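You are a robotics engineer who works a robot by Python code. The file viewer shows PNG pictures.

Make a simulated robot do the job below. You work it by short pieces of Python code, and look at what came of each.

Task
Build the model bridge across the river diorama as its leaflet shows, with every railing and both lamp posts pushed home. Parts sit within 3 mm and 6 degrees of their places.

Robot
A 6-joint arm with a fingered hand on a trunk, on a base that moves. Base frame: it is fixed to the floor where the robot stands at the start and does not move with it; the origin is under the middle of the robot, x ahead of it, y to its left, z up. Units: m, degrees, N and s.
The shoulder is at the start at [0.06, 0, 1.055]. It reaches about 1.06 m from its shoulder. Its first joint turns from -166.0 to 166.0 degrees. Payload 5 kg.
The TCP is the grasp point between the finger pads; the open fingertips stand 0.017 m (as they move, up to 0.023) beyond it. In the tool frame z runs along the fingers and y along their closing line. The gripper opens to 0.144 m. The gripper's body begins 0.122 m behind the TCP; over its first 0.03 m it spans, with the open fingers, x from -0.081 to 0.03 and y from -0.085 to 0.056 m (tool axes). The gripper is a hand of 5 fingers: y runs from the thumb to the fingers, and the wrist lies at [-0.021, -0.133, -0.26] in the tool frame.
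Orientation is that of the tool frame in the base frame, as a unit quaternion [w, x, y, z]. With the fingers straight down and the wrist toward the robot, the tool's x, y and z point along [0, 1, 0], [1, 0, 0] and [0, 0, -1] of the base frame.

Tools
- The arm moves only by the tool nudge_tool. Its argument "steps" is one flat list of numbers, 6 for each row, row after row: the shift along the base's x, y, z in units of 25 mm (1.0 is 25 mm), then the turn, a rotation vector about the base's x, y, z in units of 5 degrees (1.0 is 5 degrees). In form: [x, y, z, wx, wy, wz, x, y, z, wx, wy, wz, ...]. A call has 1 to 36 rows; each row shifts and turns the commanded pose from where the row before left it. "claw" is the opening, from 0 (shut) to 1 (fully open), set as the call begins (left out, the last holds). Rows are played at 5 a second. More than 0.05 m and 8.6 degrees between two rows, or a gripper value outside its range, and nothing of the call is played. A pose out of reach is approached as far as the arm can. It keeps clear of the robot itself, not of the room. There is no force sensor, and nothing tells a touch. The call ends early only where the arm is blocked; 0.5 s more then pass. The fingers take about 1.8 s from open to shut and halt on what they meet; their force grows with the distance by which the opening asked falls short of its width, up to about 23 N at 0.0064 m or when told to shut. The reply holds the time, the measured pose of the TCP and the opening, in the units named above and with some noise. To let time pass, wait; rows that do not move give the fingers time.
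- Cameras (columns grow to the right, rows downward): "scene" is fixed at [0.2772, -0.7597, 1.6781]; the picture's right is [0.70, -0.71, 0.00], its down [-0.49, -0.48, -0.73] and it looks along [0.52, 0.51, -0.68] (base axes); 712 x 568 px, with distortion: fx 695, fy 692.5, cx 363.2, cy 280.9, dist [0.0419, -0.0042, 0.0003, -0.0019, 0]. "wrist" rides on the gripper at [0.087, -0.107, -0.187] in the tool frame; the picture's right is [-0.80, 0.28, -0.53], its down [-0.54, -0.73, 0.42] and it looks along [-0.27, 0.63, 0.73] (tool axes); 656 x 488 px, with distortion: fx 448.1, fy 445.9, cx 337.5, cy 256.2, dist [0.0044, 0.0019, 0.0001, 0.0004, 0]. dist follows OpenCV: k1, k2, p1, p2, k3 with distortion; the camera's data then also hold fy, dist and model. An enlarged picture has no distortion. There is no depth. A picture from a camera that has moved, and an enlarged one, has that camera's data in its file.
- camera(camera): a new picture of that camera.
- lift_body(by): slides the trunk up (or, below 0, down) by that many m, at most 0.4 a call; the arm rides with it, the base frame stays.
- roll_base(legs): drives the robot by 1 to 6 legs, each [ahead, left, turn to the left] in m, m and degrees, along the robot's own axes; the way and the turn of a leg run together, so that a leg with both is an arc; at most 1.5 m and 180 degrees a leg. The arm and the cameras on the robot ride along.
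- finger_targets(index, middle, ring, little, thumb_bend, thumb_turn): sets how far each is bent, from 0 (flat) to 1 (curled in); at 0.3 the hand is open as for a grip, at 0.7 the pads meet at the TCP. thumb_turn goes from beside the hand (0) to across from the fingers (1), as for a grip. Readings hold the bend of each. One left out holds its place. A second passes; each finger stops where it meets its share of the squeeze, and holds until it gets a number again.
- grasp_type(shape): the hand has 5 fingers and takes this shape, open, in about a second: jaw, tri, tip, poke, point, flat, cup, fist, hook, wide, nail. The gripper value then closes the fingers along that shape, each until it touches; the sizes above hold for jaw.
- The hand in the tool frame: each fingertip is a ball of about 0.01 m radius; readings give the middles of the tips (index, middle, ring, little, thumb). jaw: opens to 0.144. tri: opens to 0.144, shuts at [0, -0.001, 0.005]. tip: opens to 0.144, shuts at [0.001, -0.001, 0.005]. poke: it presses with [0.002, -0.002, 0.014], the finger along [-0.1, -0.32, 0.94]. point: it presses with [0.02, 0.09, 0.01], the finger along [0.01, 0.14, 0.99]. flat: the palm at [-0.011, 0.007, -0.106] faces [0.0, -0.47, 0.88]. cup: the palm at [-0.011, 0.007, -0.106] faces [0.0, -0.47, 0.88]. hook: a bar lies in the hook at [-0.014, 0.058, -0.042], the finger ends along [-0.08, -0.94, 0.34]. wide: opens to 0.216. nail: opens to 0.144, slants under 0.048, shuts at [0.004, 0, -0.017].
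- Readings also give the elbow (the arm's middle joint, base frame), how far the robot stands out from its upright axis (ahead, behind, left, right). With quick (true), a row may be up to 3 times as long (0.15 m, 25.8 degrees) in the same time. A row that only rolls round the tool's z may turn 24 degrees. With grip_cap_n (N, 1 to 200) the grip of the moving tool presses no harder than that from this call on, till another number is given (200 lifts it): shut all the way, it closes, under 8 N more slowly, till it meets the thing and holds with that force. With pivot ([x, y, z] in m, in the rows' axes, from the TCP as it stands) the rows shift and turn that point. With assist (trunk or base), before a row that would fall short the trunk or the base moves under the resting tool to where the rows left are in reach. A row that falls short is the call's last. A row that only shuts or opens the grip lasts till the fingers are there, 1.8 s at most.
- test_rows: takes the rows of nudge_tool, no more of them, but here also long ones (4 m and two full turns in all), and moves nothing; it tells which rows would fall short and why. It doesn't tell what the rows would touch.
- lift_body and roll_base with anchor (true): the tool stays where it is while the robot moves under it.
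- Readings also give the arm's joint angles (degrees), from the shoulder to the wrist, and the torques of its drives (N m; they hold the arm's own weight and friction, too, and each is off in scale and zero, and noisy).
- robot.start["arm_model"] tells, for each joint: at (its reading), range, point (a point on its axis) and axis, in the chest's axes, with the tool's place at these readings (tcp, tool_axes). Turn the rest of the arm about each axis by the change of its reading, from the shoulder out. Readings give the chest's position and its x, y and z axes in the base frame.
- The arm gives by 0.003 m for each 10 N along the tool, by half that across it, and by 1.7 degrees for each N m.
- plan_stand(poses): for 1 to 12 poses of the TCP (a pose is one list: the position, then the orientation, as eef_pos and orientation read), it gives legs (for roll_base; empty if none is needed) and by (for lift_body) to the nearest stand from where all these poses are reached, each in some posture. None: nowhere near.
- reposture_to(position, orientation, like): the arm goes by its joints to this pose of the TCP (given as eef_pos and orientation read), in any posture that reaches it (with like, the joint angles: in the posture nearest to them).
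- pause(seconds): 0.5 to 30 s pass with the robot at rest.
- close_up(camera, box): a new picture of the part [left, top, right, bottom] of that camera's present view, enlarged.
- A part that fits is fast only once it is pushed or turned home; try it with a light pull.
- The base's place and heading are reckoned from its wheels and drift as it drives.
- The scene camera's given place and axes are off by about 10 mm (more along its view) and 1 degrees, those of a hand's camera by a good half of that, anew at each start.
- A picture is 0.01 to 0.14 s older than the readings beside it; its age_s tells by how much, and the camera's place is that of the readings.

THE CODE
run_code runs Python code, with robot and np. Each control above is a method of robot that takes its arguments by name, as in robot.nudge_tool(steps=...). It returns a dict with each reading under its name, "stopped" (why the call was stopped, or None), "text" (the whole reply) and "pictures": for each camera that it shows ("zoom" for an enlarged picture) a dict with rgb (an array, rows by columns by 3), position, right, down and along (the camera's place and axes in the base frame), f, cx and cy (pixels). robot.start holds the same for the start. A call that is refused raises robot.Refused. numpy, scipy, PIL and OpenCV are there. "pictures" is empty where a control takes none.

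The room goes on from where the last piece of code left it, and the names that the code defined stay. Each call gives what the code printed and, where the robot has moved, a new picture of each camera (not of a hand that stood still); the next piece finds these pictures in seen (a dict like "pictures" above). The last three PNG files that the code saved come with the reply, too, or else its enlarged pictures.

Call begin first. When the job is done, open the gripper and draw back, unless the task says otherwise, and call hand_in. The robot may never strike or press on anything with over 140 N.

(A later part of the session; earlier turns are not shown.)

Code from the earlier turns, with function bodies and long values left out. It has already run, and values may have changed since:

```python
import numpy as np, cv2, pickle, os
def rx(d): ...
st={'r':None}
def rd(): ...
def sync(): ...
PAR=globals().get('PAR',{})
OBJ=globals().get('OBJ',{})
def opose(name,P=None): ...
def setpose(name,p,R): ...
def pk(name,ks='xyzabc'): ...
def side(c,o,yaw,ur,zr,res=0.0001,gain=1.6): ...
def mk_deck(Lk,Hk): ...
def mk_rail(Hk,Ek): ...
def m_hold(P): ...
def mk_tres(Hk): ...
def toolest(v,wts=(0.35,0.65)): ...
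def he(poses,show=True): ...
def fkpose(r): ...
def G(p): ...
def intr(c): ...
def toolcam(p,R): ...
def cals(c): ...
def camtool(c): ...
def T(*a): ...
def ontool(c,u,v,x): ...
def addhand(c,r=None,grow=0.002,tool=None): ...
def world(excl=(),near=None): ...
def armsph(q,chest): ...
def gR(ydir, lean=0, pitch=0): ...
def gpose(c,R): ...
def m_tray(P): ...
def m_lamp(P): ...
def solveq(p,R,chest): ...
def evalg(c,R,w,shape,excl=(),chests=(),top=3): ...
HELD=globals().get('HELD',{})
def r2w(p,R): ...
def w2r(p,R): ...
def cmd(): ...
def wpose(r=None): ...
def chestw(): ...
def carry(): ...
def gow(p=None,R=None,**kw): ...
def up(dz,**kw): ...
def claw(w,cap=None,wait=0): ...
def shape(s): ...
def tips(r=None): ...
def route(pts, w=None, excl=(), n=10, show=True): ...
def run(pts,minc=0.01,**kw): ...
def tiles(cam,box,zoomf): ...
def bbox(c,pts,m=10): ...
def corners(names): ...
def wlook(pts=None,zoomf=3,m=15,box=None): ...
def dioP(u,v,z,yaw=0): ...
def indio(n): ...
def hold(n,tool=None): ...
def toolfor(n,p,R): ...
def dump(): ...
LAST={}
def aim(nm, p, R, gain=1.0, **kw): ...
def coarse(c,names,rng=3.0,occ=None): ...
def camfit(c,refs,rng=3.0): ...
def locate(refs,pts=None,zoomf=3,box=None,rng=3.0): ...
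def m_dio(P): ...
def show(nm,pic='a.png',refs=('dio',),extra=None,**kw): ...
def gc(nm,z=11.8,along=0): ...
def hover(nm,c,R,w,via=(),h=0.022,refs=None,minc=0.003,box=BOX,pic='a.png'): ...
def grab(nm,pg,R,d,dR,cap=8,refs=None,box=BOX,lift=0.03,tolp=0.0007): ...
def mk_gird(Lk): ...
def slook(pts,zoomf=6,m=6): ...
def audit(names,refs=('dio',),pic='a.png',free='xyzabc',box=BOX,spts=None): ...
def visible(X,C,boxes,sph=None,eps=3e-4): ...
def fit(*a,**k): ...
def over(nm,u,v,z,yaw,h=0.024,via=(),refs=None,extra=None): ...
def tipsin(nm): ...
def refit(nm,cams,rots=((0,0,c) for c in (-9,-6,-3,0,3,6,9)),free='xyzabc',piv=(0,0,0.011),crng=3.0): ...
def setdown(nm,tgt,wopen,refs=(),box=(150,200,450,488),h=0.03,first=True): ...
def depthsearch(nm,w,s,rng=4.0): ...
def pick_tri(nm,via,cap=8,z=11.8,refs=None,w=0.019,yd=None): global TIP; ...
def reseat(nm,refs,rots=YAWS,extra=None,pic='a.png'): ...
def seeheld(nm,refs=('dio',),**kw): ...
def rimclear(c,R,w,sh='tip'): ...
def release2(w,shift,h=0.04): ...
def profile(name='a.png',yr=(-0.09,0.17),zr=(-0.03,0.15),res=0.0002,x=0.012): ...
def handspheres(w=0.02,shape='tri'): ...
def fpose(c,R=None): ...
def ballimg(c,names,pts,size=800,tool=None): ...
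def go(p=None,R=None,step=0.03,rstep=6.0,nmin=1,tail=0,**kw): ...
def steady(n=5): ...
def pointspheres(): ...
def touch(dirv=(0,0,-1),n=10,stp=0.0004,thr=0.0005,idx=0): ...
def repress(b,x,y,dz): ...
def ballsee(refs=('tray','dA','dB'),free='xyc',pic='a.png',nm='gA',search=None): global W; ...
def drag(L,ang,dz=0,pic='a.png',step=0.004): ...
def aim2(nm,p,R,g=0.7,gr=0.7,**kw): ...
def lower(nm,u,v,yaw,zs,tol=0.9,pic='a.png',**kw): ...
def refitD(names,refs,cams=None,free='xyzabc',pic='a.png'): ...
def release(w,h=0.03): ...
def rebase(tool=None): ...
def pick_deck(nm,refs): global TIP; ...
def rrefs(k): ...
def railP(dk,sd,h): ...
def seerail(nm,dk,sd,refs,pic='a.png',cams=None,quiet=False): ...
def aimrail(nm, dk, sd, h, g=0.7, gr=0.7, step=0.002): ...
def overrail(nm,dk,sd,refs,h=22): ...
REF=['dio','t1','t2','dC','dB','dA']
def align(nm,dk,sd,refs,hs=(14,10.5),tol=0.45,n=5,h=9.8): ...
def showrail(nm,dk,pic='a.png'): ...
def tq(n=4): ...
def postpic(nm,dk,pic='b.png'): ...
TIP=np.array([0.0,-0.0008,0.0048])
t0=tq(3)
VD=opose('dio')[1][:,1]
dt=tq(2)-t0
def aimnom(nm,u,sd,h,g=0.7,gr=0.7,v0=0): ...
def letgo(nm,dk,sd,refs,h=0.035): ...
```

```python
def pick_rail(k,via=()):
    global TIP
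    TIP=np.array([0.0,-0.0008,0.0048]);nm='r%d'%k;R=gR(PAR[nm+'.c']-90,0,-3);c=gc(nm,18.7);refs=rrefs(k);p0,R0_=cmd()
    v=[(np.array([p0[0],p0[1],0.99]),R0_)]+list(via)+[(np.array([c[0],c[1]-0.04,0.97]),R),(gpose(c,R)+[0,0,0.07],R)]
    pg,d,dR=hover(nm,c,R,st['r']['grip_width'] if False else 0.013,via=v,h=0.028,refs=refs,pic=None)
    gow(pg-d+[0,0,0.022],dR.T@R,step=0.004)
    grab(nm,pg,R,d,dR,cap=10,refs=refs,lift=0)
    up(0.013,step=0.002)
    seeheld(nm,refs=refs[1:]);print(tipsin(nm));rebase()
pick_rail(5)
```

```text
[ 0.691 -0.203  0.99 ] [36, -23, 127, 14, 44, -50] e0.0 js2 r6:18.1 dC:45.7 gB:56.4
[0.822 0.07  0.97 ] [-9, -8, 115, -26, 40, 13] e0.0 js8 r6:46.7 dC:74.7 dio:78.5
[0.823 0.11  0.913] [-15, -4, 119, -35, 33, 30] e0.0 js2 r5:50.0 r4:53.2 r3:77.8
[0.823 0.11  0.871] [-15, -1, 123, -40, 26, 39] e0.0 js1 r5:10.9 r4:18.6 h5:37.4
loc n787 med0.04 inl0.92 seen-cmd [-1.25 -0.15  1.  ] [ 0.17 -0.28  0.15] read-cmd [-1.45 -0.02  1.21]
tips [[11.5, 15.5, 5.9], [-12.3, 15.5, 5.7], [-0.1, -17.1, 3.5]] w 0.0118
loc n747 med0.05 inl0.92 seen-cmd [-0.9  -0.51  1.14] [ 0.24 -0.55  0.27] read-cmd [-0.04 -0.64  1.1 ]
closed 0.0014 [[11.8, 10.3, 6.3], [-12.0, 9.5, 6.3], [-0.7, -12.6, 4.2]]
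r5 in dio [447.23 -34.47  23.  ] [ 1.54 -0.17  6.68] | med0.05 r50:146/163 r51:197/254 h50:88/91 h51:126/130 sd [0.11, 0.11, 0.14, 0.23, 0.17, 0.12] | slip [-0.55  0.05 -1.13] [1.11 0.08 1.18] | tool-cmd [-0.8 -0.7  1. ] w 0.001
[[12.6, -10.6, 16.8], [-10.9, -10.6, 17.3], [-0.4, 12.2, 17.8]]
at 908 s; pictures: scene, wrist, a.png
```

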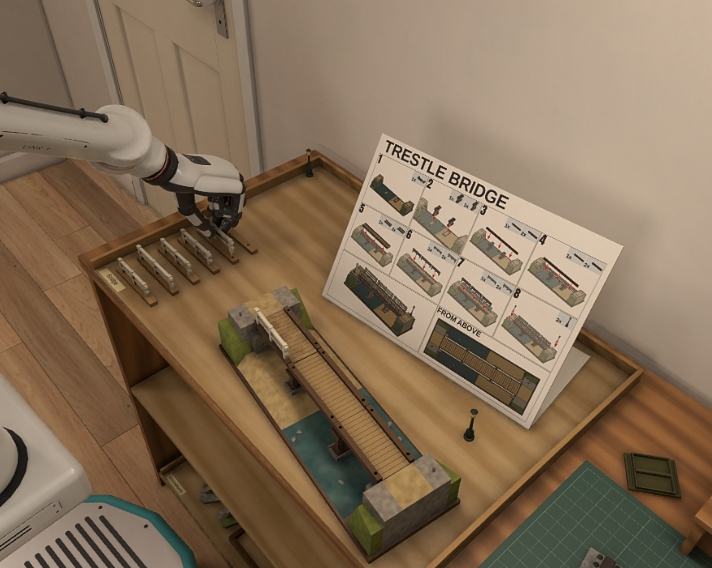

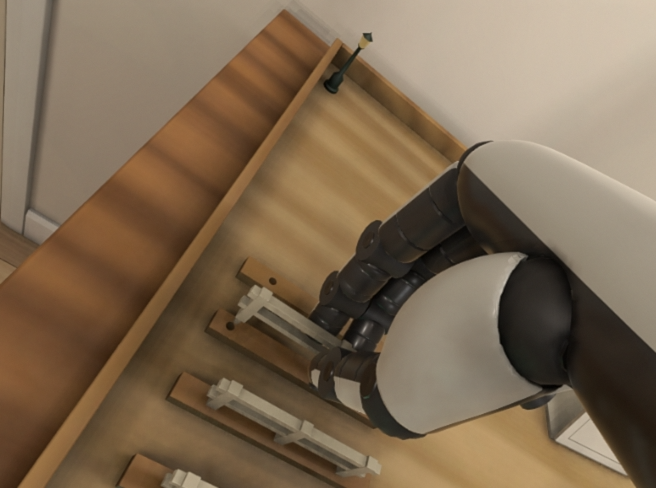

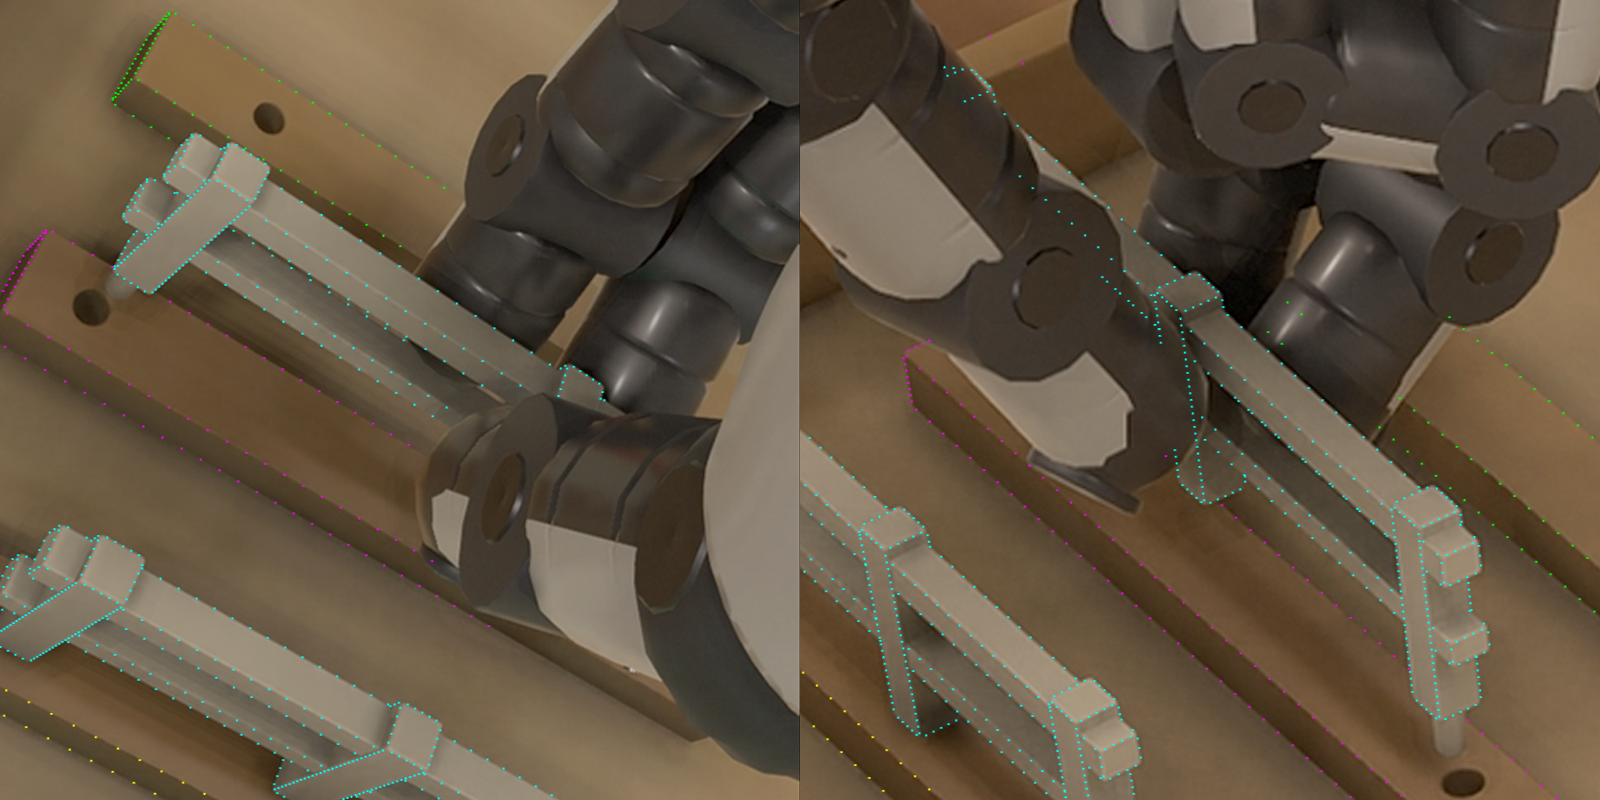

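```python
def insert(nm,dk,sd,refs):
    if not align(nm,dk,sd,refs): showrail(nm,dk);print('not aligned');return False
    a0=indio(dk)[1][0]
    for z in(7.5,5.0,2.5,0.4):
        aimrail(nm,dk,sd,z,g=0.3,gr=0.3);E=seerail(nm,dk,sd,refs,pic=None)
        if abs(E[:,2]-z).max()>1.3 or abs(indio(dk)[1][0]-a0)>1 or abs(E[:,:2]).max()>1.3: showrail(nm,dk);print('stopped at',z);return False
    gow(cmd()[0]+[0,0,-0.0018-max(0,E[:,2].mean())/1000]-sd*VD*0.0003,step=0.001);E=seerail(nm,dk,sd,refs,pic=None)
    showrail(nm,dk);return E[:,2].max()<0.5
REF=['dio','t1','t2','dC','dB','dA','r6']
E=overrail('r5','dB',1,REF)
ok=insert('r5','dB',1,REF);print(ok)
```

```text
[0.823 0.11  0.895] [-15, -2, 121, -36, 30, 33] e0.0 js1 r4:17.2 part-h5:18.1 h5:25.9
[0.823 0.06  0.99 ] [-8, -8, 113, -24, 43, 8] e0.0 js3 r4:49.1 part-r4:50.0 part-h5:63.6
[ 0.668 -0.315  0.99 ] [53, -10, 116, 22, 56, -76] e0.0 js10 part-r6:43.5 r6:49.9 part-dB:71.8
[ 0.668 -0.315  0.94 ] [53, -8, 121, 28, 49, -80] e0.0 js1 part-r6:9.9 part-dB:21.9 part-dA:23.4
pins(du,dv,h) [[1.29, -1.39, 22.97], [1.3, -2.15, 22.5]] rail ang [-1.14 -0.33  0.66] | deck [-0.49  0.41 69.97] [-0.   -0.07  0.23] | r50:133/159 r51:179/237 dB0:213/231 dB1:208/220 | slip [-0.22  0.35  1.09] [-0.96  0.35 -0.7 ] | tool-cmd [1.4 1.3 1.5] w 0.0001
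pins(du,dv,h) [[-0.9, 0.0, 13.44], [-0.9, 0.13, 14.27]] rail ang [-0.11  0.39  0.15] | deck [-0.48  0.39 69.96] [ 0.01 -0.07  0.22] | r50:130/156 r51:199/234 dB0:201/217 dB1:185/198 | slip [-0.05  0.04  0.1 ] [ 0.05 -0.07  0.03] | tool-cmd [1.  0.7 1.5] w 0.0001
pins(du,dv,h) [[0.6, 0.21, 10.19], [0.6, 0.58, 10.62]] rail ang [0.69 0.17 0.01] | deck [-0.48  0.39 69.95] [ 0.   -0.07  0.21] | r50:140/159 r51:201/241 dB0:184/205 dB1:182/192 | slip [ 0.03  0.   -0.07] [ 0.37 -0.07  0.14] | tool-cmd [1.1 1.5 1.3] w 0.0002
pins(du,dv,h) [[0.25, -0.2, 9.78], [0.25, -0.43, 9.56]] rail ang [ 0.19 -0.15  0.32] | deck [-0.48  0.36 69.91] [-0.   -0.03  0.19] | r50:141/160 r51:190/229 dB0:189/209 dB1:178/185 | slip [ 0.01 -0.01 -0.  ] [ 0.02  0.01 -0.  ] | tool-cmd [1.5 1.3 1.1] w 0.0002
pins(du,dv,h) [[0.44, 0.11, 7.62], [0.44, -0.19, 7.34]] rail ang [ 0.23 -0.18  0.35] | deck [-0.49  0.34 69.89] [-0.04 -0.02  0.19] | r50:139/159 r51:188/236 dB0:187/202 dB1:174/185 | slip [ 0.02 -0.02 -0.01] [ 0.04  0.04 -0.03] | tool-cmd [1.4 1.6 1. ] w 0.0002
pins(du,dv,h) [[0.0, 0.04, 5.49], [0.01, -0.32, 5.09]] rail ang [ 0.27 -0.19  0.34] | deck [-0.24  0.47 69.86] [-0.04  0.03  0.14] | r50:141/158 r51:191/228 dB0:178/197 dB1:166/176 | slip [-0.01 -0.02  0.02] [ 0.   -0.01  0.06] | tool-cmd [1.5 1.5 1.3] w 0.0002
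pins(du,dv,h) [[0.07, 0.23, 2.42], [0.07, -0.04, 2.13]] rail ang [ 0.3  -0.24  0.36] | deck [-0.2   0.52 69.92] [ 0.11 -0.08  0.21] | r50:143/159 r51:193/231 dB0:174/188 dB1:146/154 | slip [ 0.03 -0.04 -0.04] [ 0.02  0.04 -0.01] | tool-cmd [1.3 1.5 1.2] w 0.0002
pins(du,dv,h) [[0.06, 0.0, 0.23], [0.06, -0.22, 0.53]] rail ang [-0.11  0.05  0.32] | deck [-0.18  0.51 69.92] [ 0.2  -0.11  0.2 ] | r50:142/159 r51:184/234 dB0:165/181 dB1:141/146 | slip [-0.03  0.05  0.09] [ 0.    0.02 -0.01] | tool-cmd [1.4 1.7 1.3] w 0.0002
pins(du,dv,h) [[-0.03, -0.13, 0.42], [-0.03, -0.32, 0.23]] rail ang [-0.33 -0.18  0.32] | deck [-0.18  0.43 69.96] [-0.39 -0.08  0.21] | r50:145/161 r51:194/231 dB0:177/183 dB1:139/145 | slip [ 0.06  0.07 -0.3 ] [-0.17  0.24  0.04] | tool-cmd [1.1 1.6 2.8] w 0.0002
True
at 927 s; pictures: scene, wrist, a.png
```

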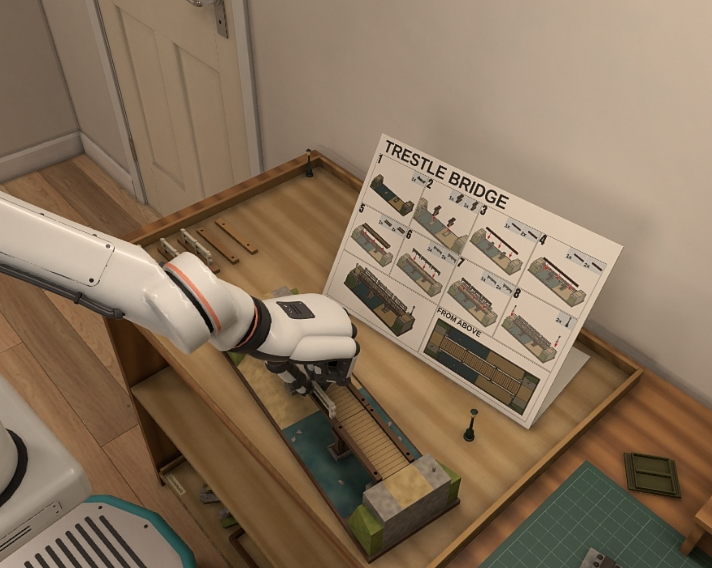

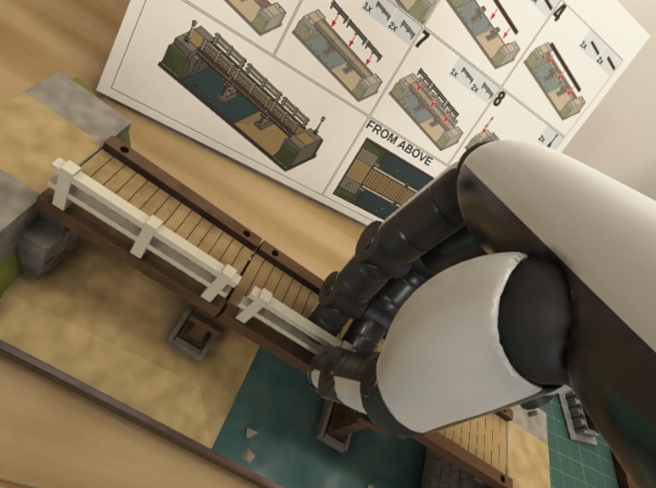

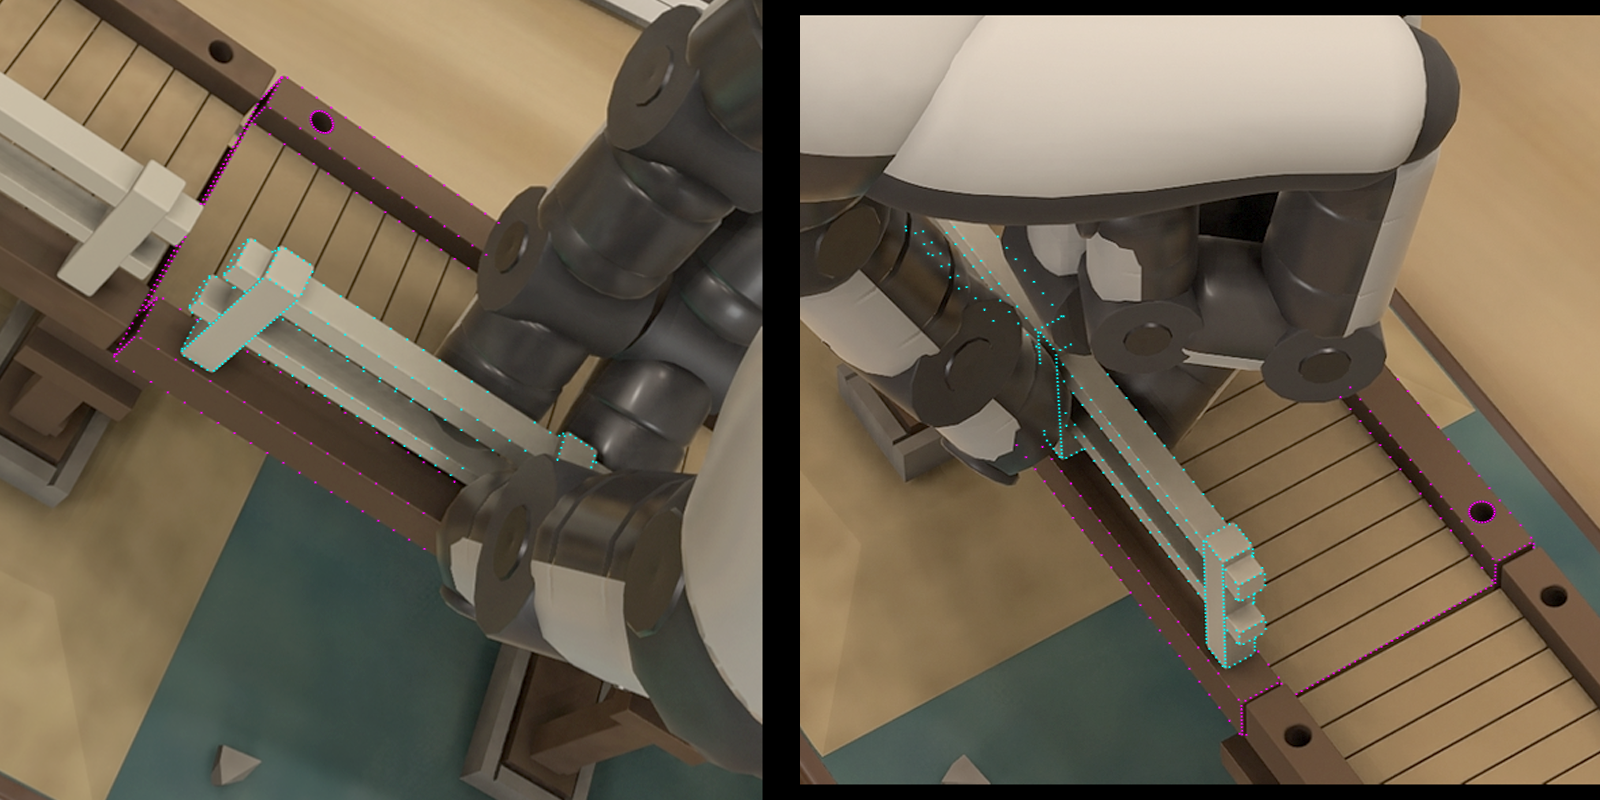

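```python
rd();print(st['r']['grip_width'],list(HELD),((wpose()[0]-cmd()[0])*1000).round(1))
up(0.0013);E=letgo('r5','dB',1,REF)
```

```text
0.0002 ['r5'] [0.9 1.2 3. ]
pins(du,dv,h) [[0.02, 0.27, 0.2], [0.02, 0.25, 0.13]] rail ang [-0.03 -0.13  0.19] | deck [-0.16  0.6  69.78] [ 0.29 -0.09  0.18] | r50:157/179 r51:214/244 dB0:183/205 dB1:196/203 | slip | tool-cmd [0.6 2.1 0.9] w 0.0116
at 933 s; pictures: scene, wrist, a.png
```

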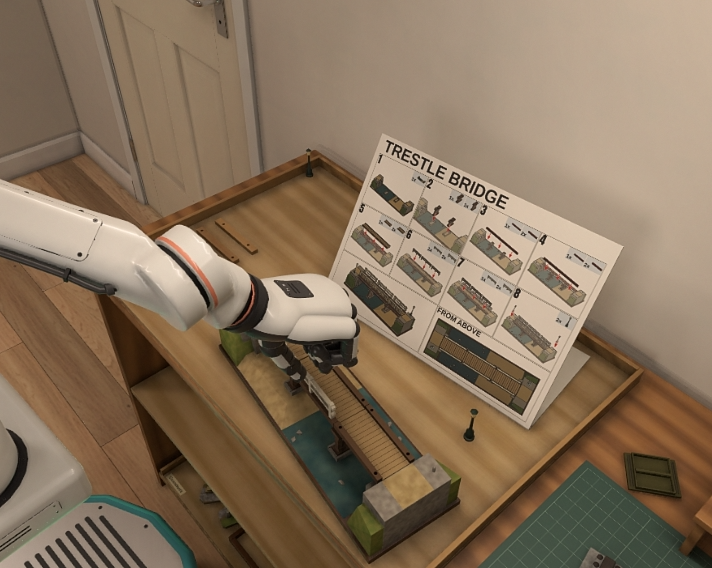

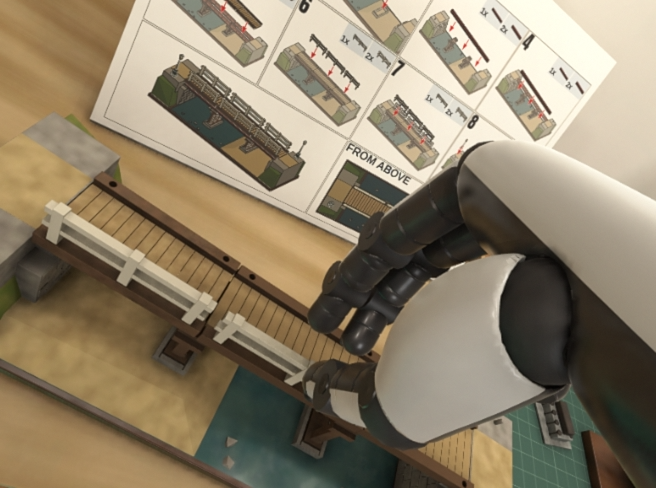

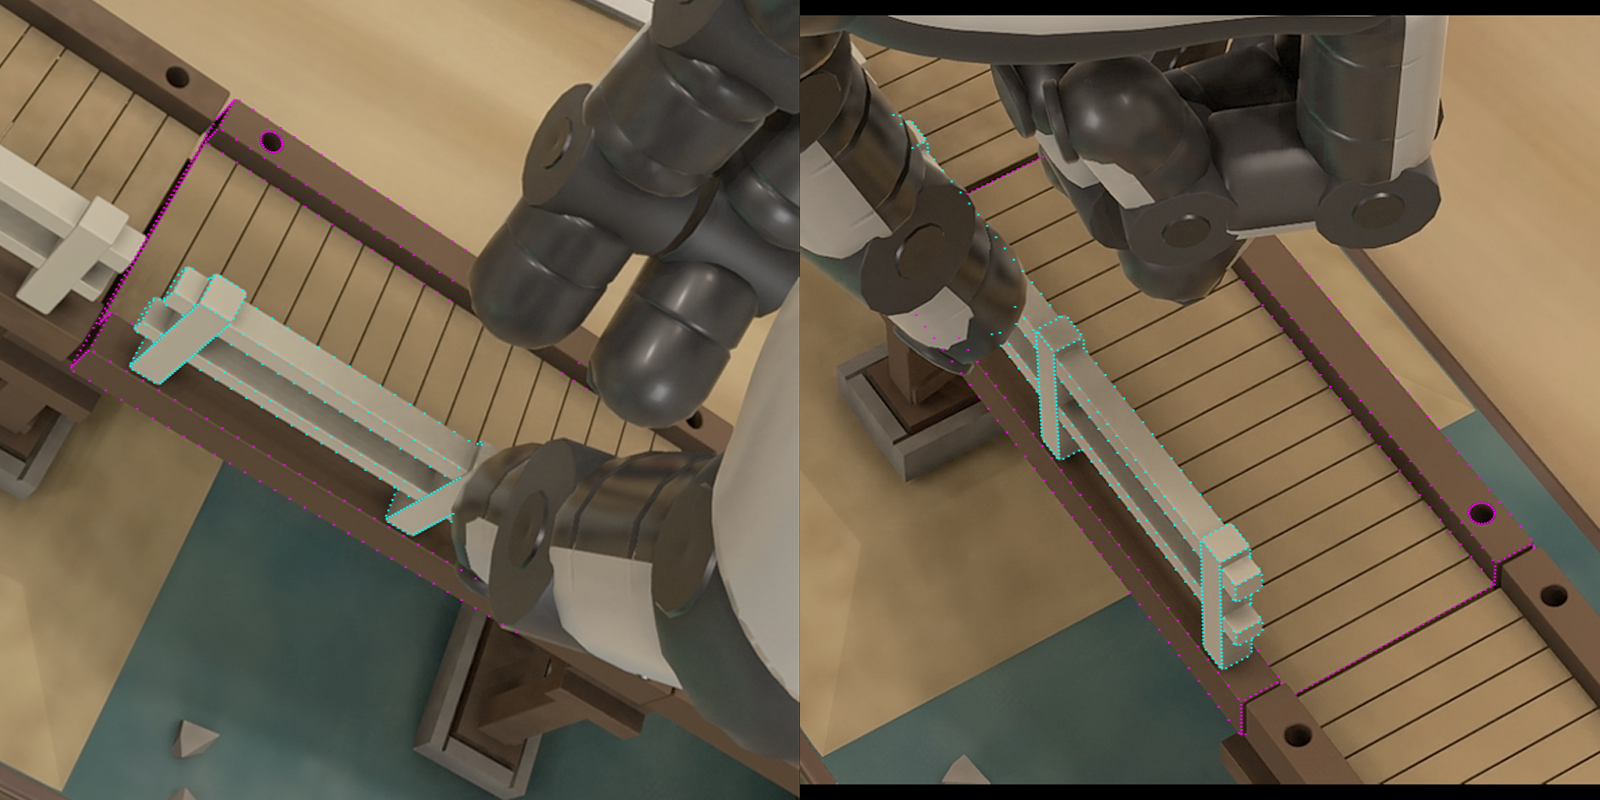

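```python
pick_rail(4)
```

```text
[ 0.666 -0.316  0.99 ] [52, -10, 115, 20, 56, -74] e0.0 js1 r5:18.7 dB:46.5 r6:53.2
[0.781 0.073 0.97 ] [-11, -14, 121, -28, 41, 15] e0.0 js11 r6:41.5 r5:49.1 dC:71.0
[0.781 0.113 0.913] [-17, -10, 126, -37, 34, 34] e0.0 js2 r4:50.0 r3:53.3 r2:77.8
[0.781 0.113 0.871] [-17, -7, 129, -43, 27, 43] e0.0 js1 r4:10.8 r3:18.7 h4:37.5
loc n871 med0.04 inl0.88 seen-cmd [-0.31  1.7   1.56] [-0.23 -0.09 -0.07] read-cmd [-0.74  1.27  2.87]
tips [[11.6, 16.1, 6.0], [-12.2, 17.1, 6.5], [0.2, -17.7, 5.5]] w 0.0116
loc n826 med0.05 inl0.90 seen-cmd [0.44 0.57 1.45] [-0.16  0.18 -0.13] read-cmd [0.72 0.26 2.14]
closed 0.0025 [[12.4, 9.7, 6.0], [-13.3, 10.3, 4.8], [0.6, -11.2, 3.8]]
r4 in dio [441.55   6.77  23.89] [1.56 0.78 7.27] | med0.05 r40:155/167 r41:200/274 h40:87/88 h41:121/125 sd [0.1, 0.11, 0.12, 0.23, 0.18, 0.12] | slip [-1.04  0.14 -1.4 ] [ 1.99 -0.85  0.36] | tool-cmd [0.6 0.8 1.8] w 0.0025
[[13.3, -9.8, 17.2], [-12.4, -10.5, 18.1], [1.3, 11.1, 17.4]]
at 948 s; pictures: scene, wrist, a.png
```

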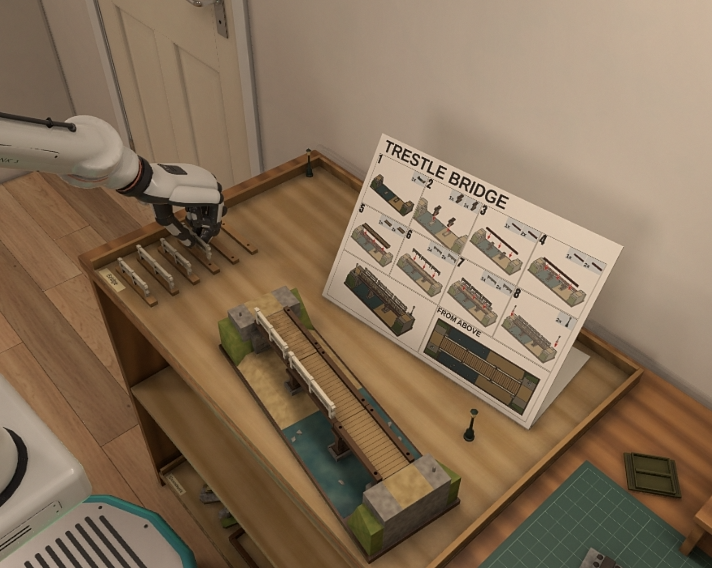

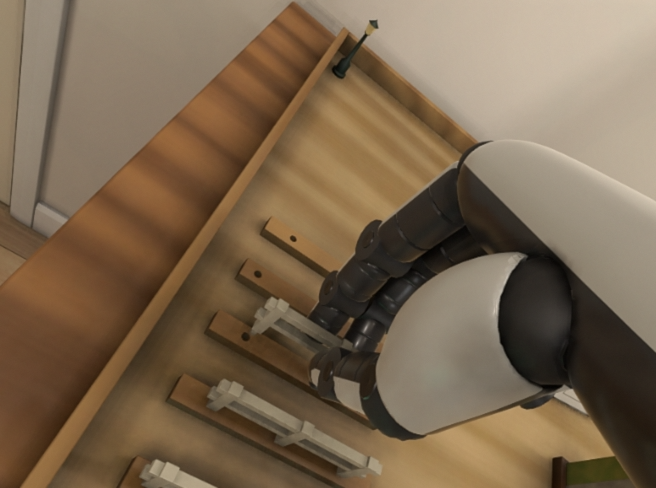

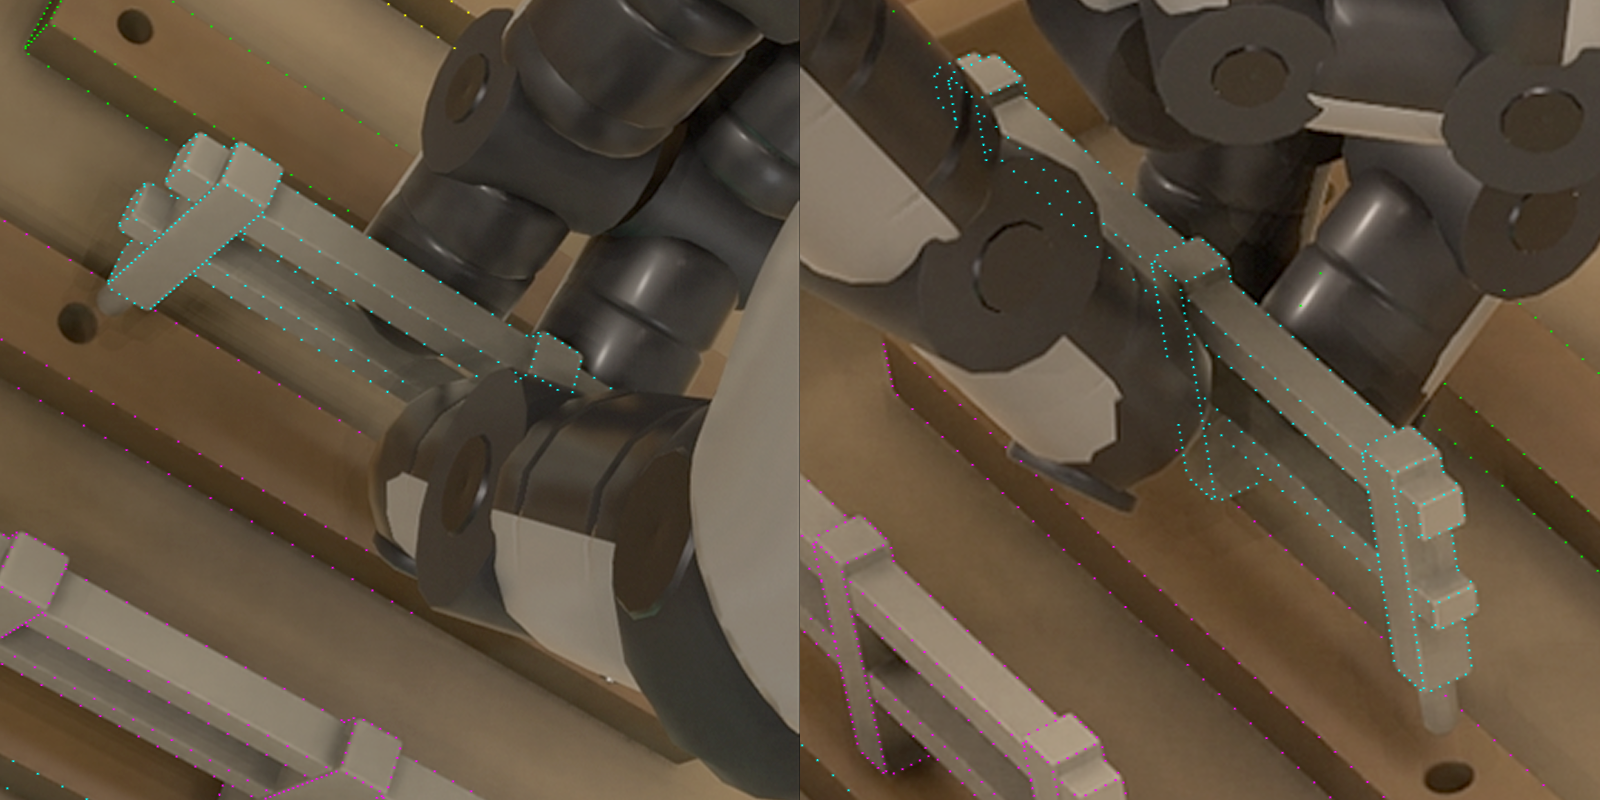

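```python
REF=['dio','t1','t2','dC','dB','dA','r6','r5']
E=overrail('r4','dA',1,REF)
ok=insert('r4','dA',1,REF);print(ok)
```

```text
[0.781 0.114 0.896] [-17, -9, 128, -40, 31, 38] e0.0 js1 r3:16.6 part-h4:18.6 h4:26.4
[0.781 0.064 0.99 ] [-9, -16, 120, -26, 43, 11] e0.0 js3 r3:49.1 part-r3:50.6 part-h4:64.0
[ 0.643 -0.425  0.99 ] [64, 3, 103, 24, 64, -88] e0.0 js14 part-r6:42.8 part-r5:43.1 r5:50.2
[ 0.643 -0.425  0.94 ] [64, 5, 108, 30, 58, -92] e0.0 js1 part-r5:8.6 part-dA:22.0 part-dB:23.5
pins(du,dv,h) [[0.73, -2.12, 21.59], [0.75, -3.99, 21.28]] rail ang [-1.37 -0.25  1.07] | deck [-113.47    0.04   69.8 ] [-0.14 -0.04 -0.24] | r40:133/151 r41:151/183 dA0:197/209 dA1:184/197 | slip [-0.24  1.18  1.69] [-1.7   0.41 -1.39] | tool-cmd [1.9 0.6 0.9] w 0.0
pins(du,dv,h) [[0.04, -0.38, 13.87], [0.04, -0.71, 13.74]] rail ang [-0.2  -0.11 -0.02] | deck [-113.49    0.05   69.8 ] [-0.11 -0.02 -0.25] | r40:127/151 r41:153/193 dA0:180/193 dA1:158/174 | slip [-0.02 -0.    0.01] [-0.   -0.04  0.03] | tool-cmd [2.4 0.5 0.6] w 0.0
pins(du,dv,h) [[-0.58, 0.05, 10.2], [-0.58, 0.16, 10.17]] rail ang [ 0.02  0.02 -0.36] | deck [-113.49    0.01   69.75] [-0.18  0.04 -0.28] | r40:126/151 r41:158/187 dA0:162/180 dA1:148/166 | slip [0.02 0.02 0.04] [ 0.01  0.06 -0.04] | tool-cmd [2.  0.  0.3] w 0.0
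pins(du,dv,h) [[0.83, 0.11, 10.13], [0.83, -0.25, 9.25]] rail ang [ 0.47 -0.6  -0.03] | deck [-113.5     0.05   69.8 ] [-0.19  0.01 -0.28] | r40:127/154 r41:152/186 dA0:166/182 dA1:153/165 | slip [ 0.52  0.11 -0.12] [ 0.48  0.61 -0.28] | tool-cmd [2.2 0.5 0.1] w 0.0
pins(du,dv,h) [[0.07, 0.07, 10.49], [0.08, -0.32, 9.88]] rail ang [ 0.1  -0.39 -0.02] | deck [-113.5     0.03   69.77] [-0.18  0.04 -0.29] | r40:128/151 r41:155/188 dA0:167/179 dA1:151/169 | slip [0.01 0.01 0.03] [ 0.    0.06 -0.02] | tool-cmd [2.1 0.2 0.2] w 0.0
pins(du,dv,h) [[0.42, -0.26, 8.14], [0.43, 0.16, 7.63]] rail ang [ 0.29 -0.3  -0.6 ] | deck [-113.5     0.     69.73] [-0.18  0.06 -0.31] | r40:130/151 r41:154/187 dA0:169/178 dA1:139/164 | slip [ 0.16 -0.02 -0.07] [ 0.19 -0.15  0.59] | tool-cmd [2.2 0.3 0.5] w 0.0
pins(du,dv,h) [[-0.26, -0.11, 5.38], [-0.26, 0.23, 4.74]] rail ang [ 0.33 -0.38 -0.59] | deck [-113.48   -0.05   69.71] [-0.12  0.07 -0.35] | r40:130/154 r41:157/185 dA0:161/171 dA1:127/140 | slip [ 0.04 -0.03 -0.02] [ 0.02  0.08 -0.02] | tool-cmd [ 2.1 -0.3  0.5] w 0.0
pins(du,dv,h) [[-0.26, -0.05, 1.76], [-0.26, 0.31, 2.22]] rail ang [ 0.16  0.33 -0.57] | deck [-113.52   -0.05   69.79] [-0.04  0.01 -0.32] | r40:134/157 r41:156/185 dA0:155/165 dA1:119/131 | slip [-0.01 -0.04 -0.08] [-0.05 -0.07 -0.  ] | tool-cmd [ 2.1 -0.1  0. ] w 0.0
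pins(du,dv,h) [[-0.26, 0.26, -0.01], [-0.26, 0.27, 0.32]] rail ang [ 0.11  0.16 -0.5 ] | deck [-113.51    0.29   69.83] [ 0.26 -0.07 -0.49] | r40:138/153 r41:157/188 dA0:147/157 dA1:118/130 | slip [ 0.04  0.12 -0.  ] [-0.07  0.15 -0.18] | tool-cmd [ 1.7 -0.1  0.1] w 0.0
pins(du,dv,h) [[-0.07, -0.43, -0.16], [-0.07, -0.31, 0.18]] rail ang [-0.06  0.05 -0.52] | deck [-113.48    0.25   69.98] [-0.08 -0.19 -0.44] | r40:130/147 r41:150/188 dA0:150/160 dA1:117/128 | slip [ 0.03  0.08 -0.17] [-0.13  0.18  0.04] | tool-cmd [2.  0.  1.4] w 0.0
True
at 970 s; pictures: scene, wrist, a.png
```

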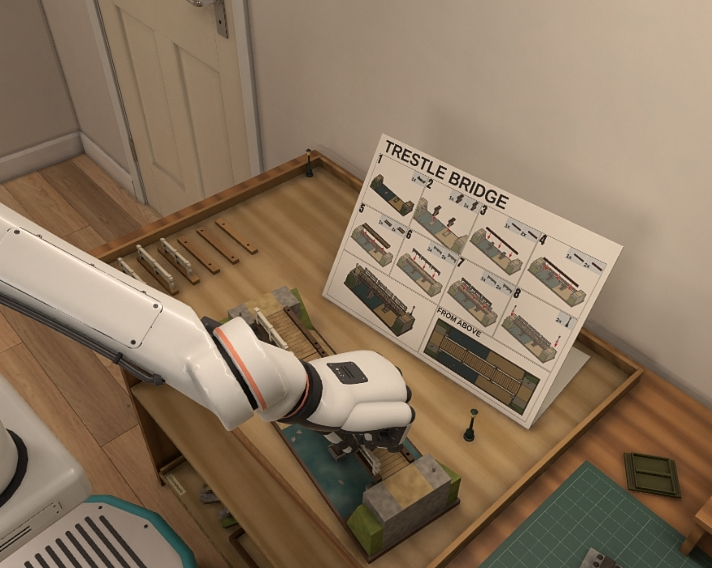

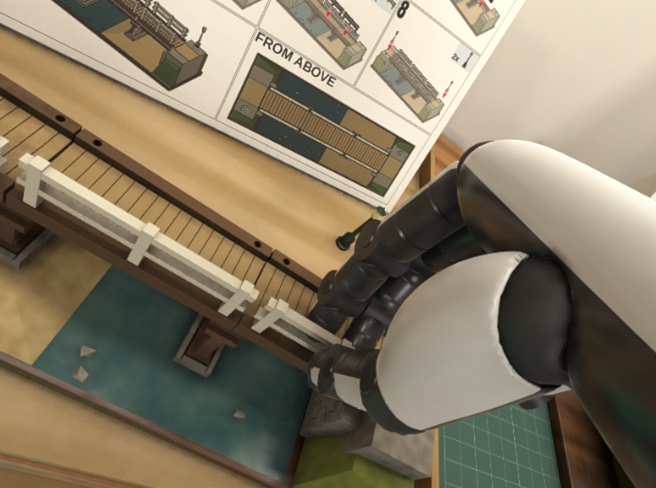

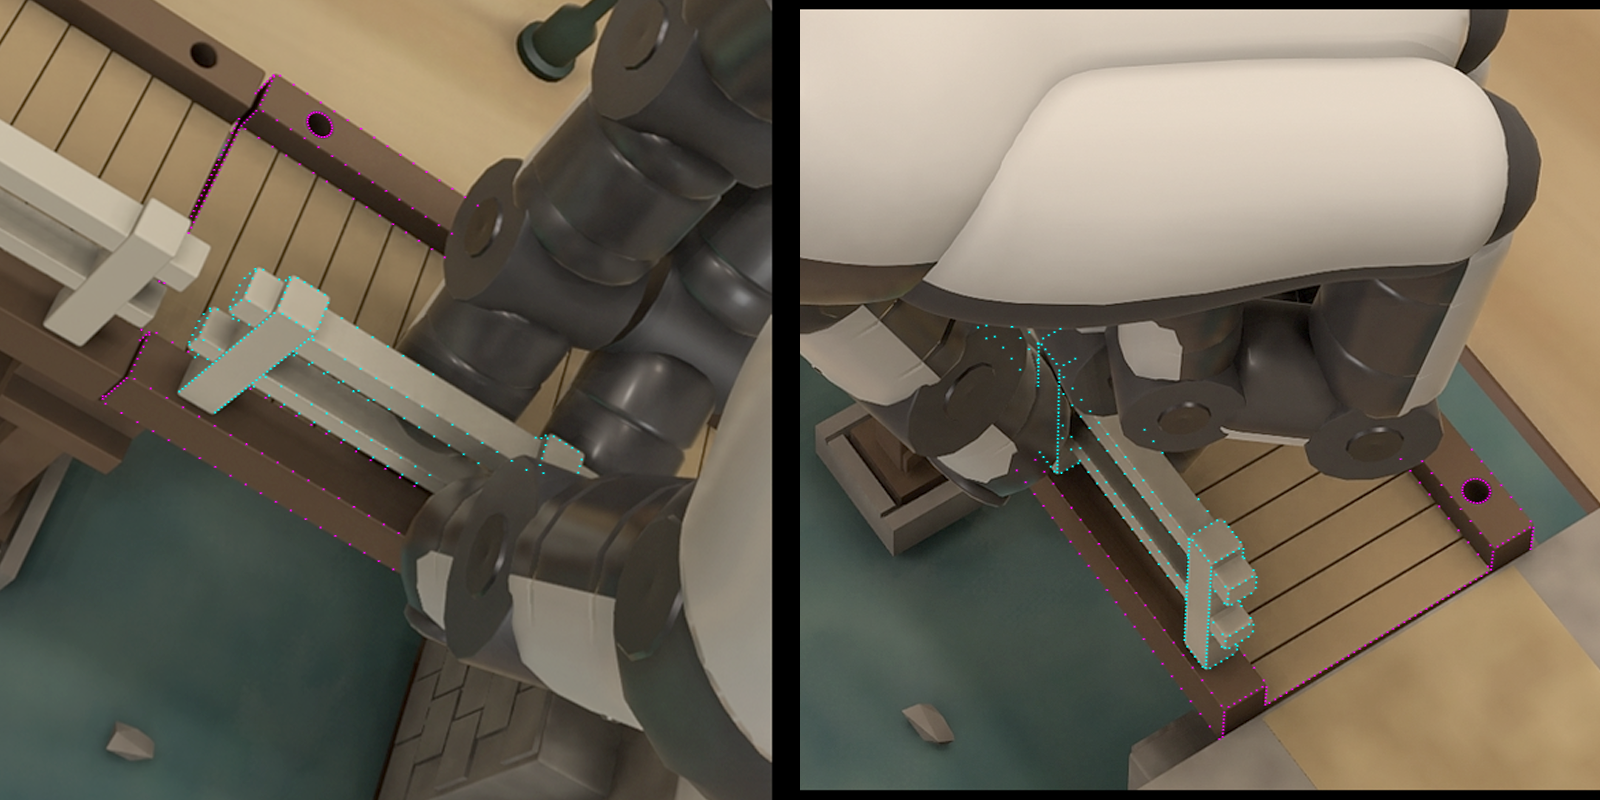

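```python
up(0.0013);E=letgo('r4','dA',1,REF)
ch=np.array(st['r']['chest position']);CH=[tuple(ch),tuple(ch-[0,0,0.08])]
TIP=np.array([0.0,-0.0008,0.0048])
for k in (3,2,1):
    nm='r%d'%k;R=gR(PAR[nm+'.c']-90,0,-3);c=gc(nm,18.7)
    print(nm,evalg(c,R,0.012,'tri',[nm],CH,2))
for u in(113,0,-113):
    c=dioP(u,-25.4,85.5+18.7)[0];R=gR(-12.4,0,-3);print(u,evalg(c,R,0.013,'tri',[],CH,3))
```

```text
pins(du,dv,h) [[-0.29, 0.21, 0.03], [-0.29, 0.22, 0.02]] rail ang [-0.03 -0.01 -0.27] | deck [-113.65    0.49   69.77] [ 0.27 -0.01 -0.27] | r40:154/178 r41:212/238 dA0:182/195 dA1:178/194 | slip | tool-cmd [ 2.2 -0.4  1.5] w 0.0114
r3 r2:2.9 h3:10.6 | [-19, -11, 137, -51, 25, 55] e0 arm332 | [-19, -17, 131, -39, 38, 35] e0 arm332
r2 r3:1.7 r1:2.9 | [-23, -17, 143, -53, 28, 58] e0 arm363 | [-23, -24, 136, -42, 41, 37] e0 arm363
r1 r2:1.7 h1:10.5 | [-27, -23, 147, -53, 34, 58] e6 arm395 | [-27, -31, 141, -44, 46, 40] e0 arm396
113 r6:10.1 dC:12.0 gA:18.3 | [33, -9, 124, 19, 35, -49] e0 arm295 | [33, -12, 116, 8, 47, -45] e0 arm295
0 r5:10.5 dB:11.8 gD:18.2 | [48, -1, 115, 27, 43, -72] e0 arm320 | [48, -4, 107, 17, 54, -65] e0 arm320
-113 r4:10.4 dA:11.9 gC:18.2 | [58, 11, 102, 27, 52, -84] e0 arm345 | [58, 8, 94, 18, 62, -78] e0 arm345
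at 976 s; pictures: scene, wrist, a.png
```

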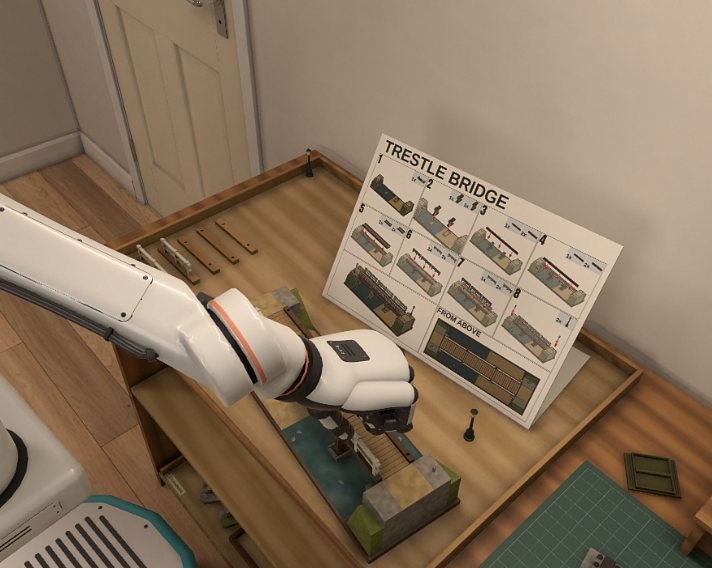

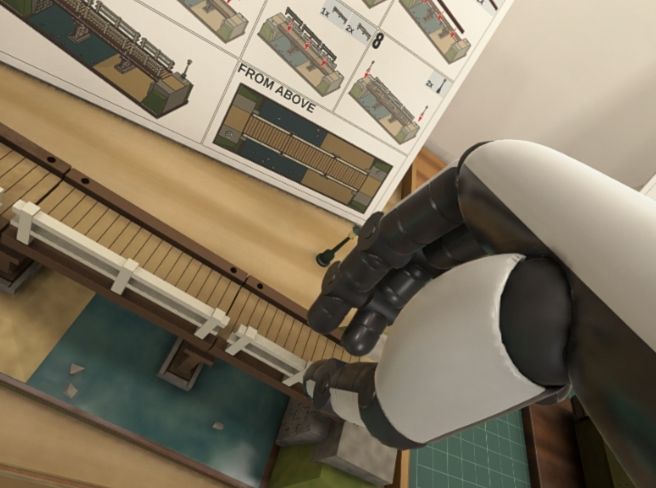

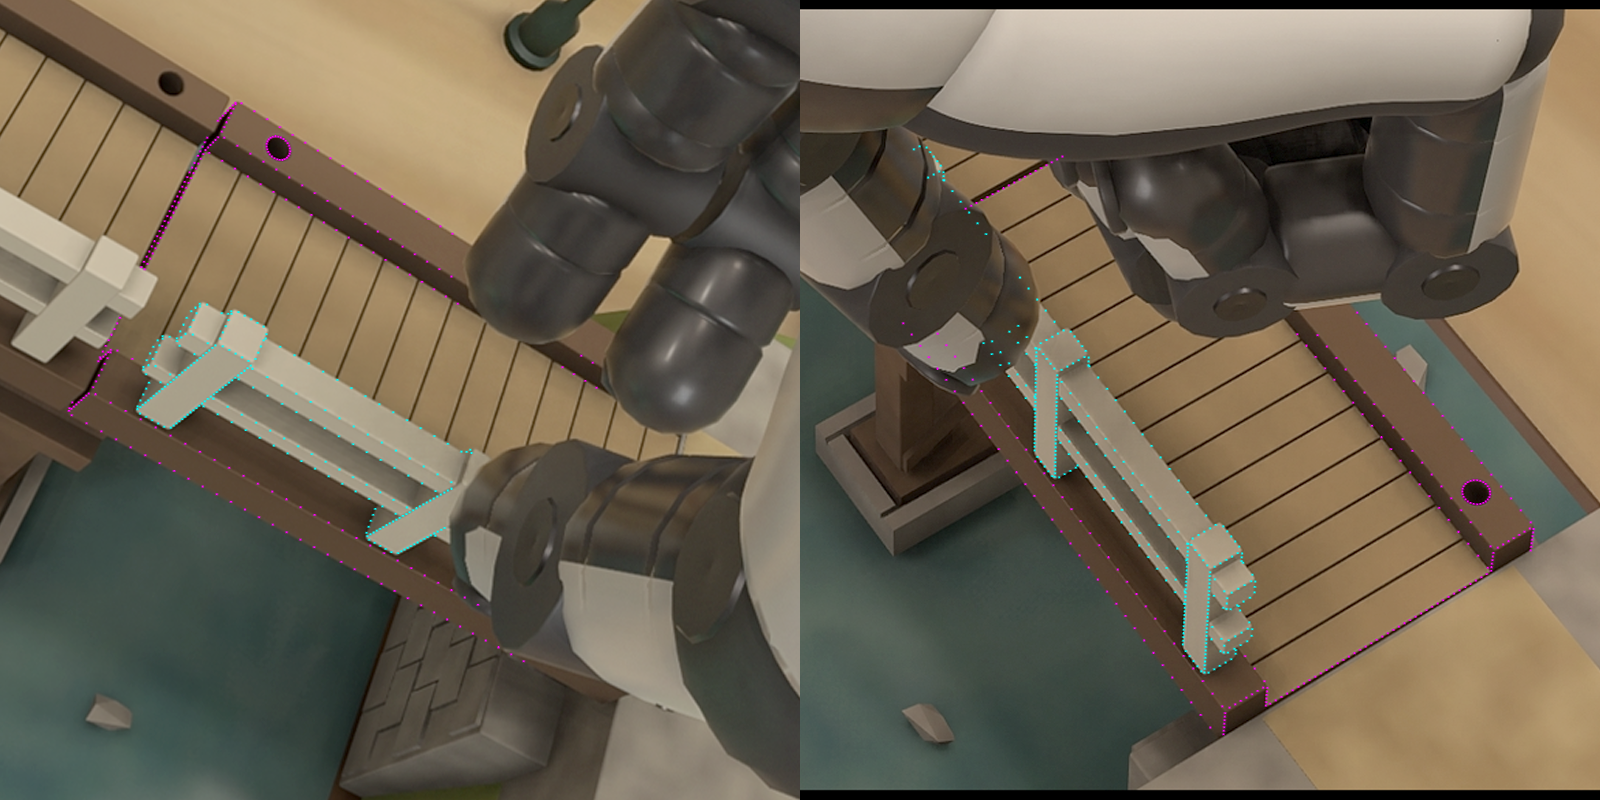

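```python
def measE(nm,cams):
    k='R_El' if OBJ[nm]=='rl' else 'R_Es';k2='R_hl' if OBJ[nm]=='rl' else 'R_hs';keep=(PAR[k],PAR[k2]);pp=opose(nm)
    fit([nm],cams,[k,k2]+pk(nm),[],rngs=(1.2,0.8,0.5,0.3),verbose=False);print(nm,'half length %.2f, post at %.2f'%(PAR[k],PAR[k2]));PAR[k],PAR[k2]=keep;setpose(nm,*pp)
measE('r4',LAST['cams'])
run([(cmd()[0]*[1,1,0]+[0,0,0.99],cmd()[1]),(np.array([0.74,-0.05,1.08]),gR(-5,0,-3))],0.01)
r=robot.lift_body(by=-0.08);st['r']=r;print(r['stopped'],r['eef_pos'],r['chest position']);sync()
pick_rail(3);measE('r3',LAST['cams'])
```

```text
r4 half length 48.06, post at 41.15
[ 0.641 -0.425  0.99 ] [63, 2, 103, 22, 62, -84] e0.0 js1 r4:20.6 r5:43.4 dA:48.0
[ 0.74 -0.05  1.08] [10, -22, 113, -11, 58, -23] e0.0 js8 r4:59.9 r5:61.4 dA:88.9
None [0.7419, -0.0503, 1.0009] [0.2249, -0.0013, 0.8753]
[ 0.742 -0.05   0.99 ] [10, -22, 114, -11, 56, -22] e0.0 js0 dio:99.0 r6:113.0 dC:124.4
[0.739 0.077 0.97 ] [-13, -22, 117, -30, 56, 9] e0.0 js3 dio:103.8 r3:106.6 r2:109.4
[0.739 0.117 0.913] [-20, -20, 123, -36, 49, 24] e0.0 js2 r3:50.0 r2:53.3 r1:77.9
[0.739 0.117 0.871] [-20, -18, 128, -37, 42, 30] e0.0 js1 r3:10.8 r2:18.8 h3:37.4
loc n827 med0.04 inl0.91 seen-cmd [-1.83  0.56 -0.74] [ 0.26  0.22 -0.03] read-cmd [-1.27 -0.19 -0.18]
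tips [[13.3, 16.0, 6.1], [-13.5, 15.8, 6.1], [-0.2, -17.4, 3.9]] w 0.0114
loc n766 med0.05 inl0.91 seen-cmd [-1.81  0.78 -0.53] [ 0.17  0.12 -0.08] read-cmd [-0.58  0.68  0.29]
closed 0.0011 [[12.9, 10.3, 5.1], [-12.9, 9.3, 5.9], [0.0, -10.7, 3.8]]
r3 in dio [436.23  48.55  23.15] [ 1.84 -0.04  6.43] | med0.05 r30:143/159 r31:209/270 h30:83/91 h31:113/120 sd [0.1, 0.11, 0.12, 0.23, 0.17, 0.11] | slip [ 0.02  0.18 -1.16] [1.99 0.09 1.28] | tool-cmd [-1.8  0.4 -0.6] w 0.0012
[[13.0, -9.7, 17.0], [-12.6, -9.7, 17.3], [-0.2, 10.7, 17.6]]
r3 half length 48.03, post at 41.14
at 995 s; pictures: scene, wrist, a.png
```

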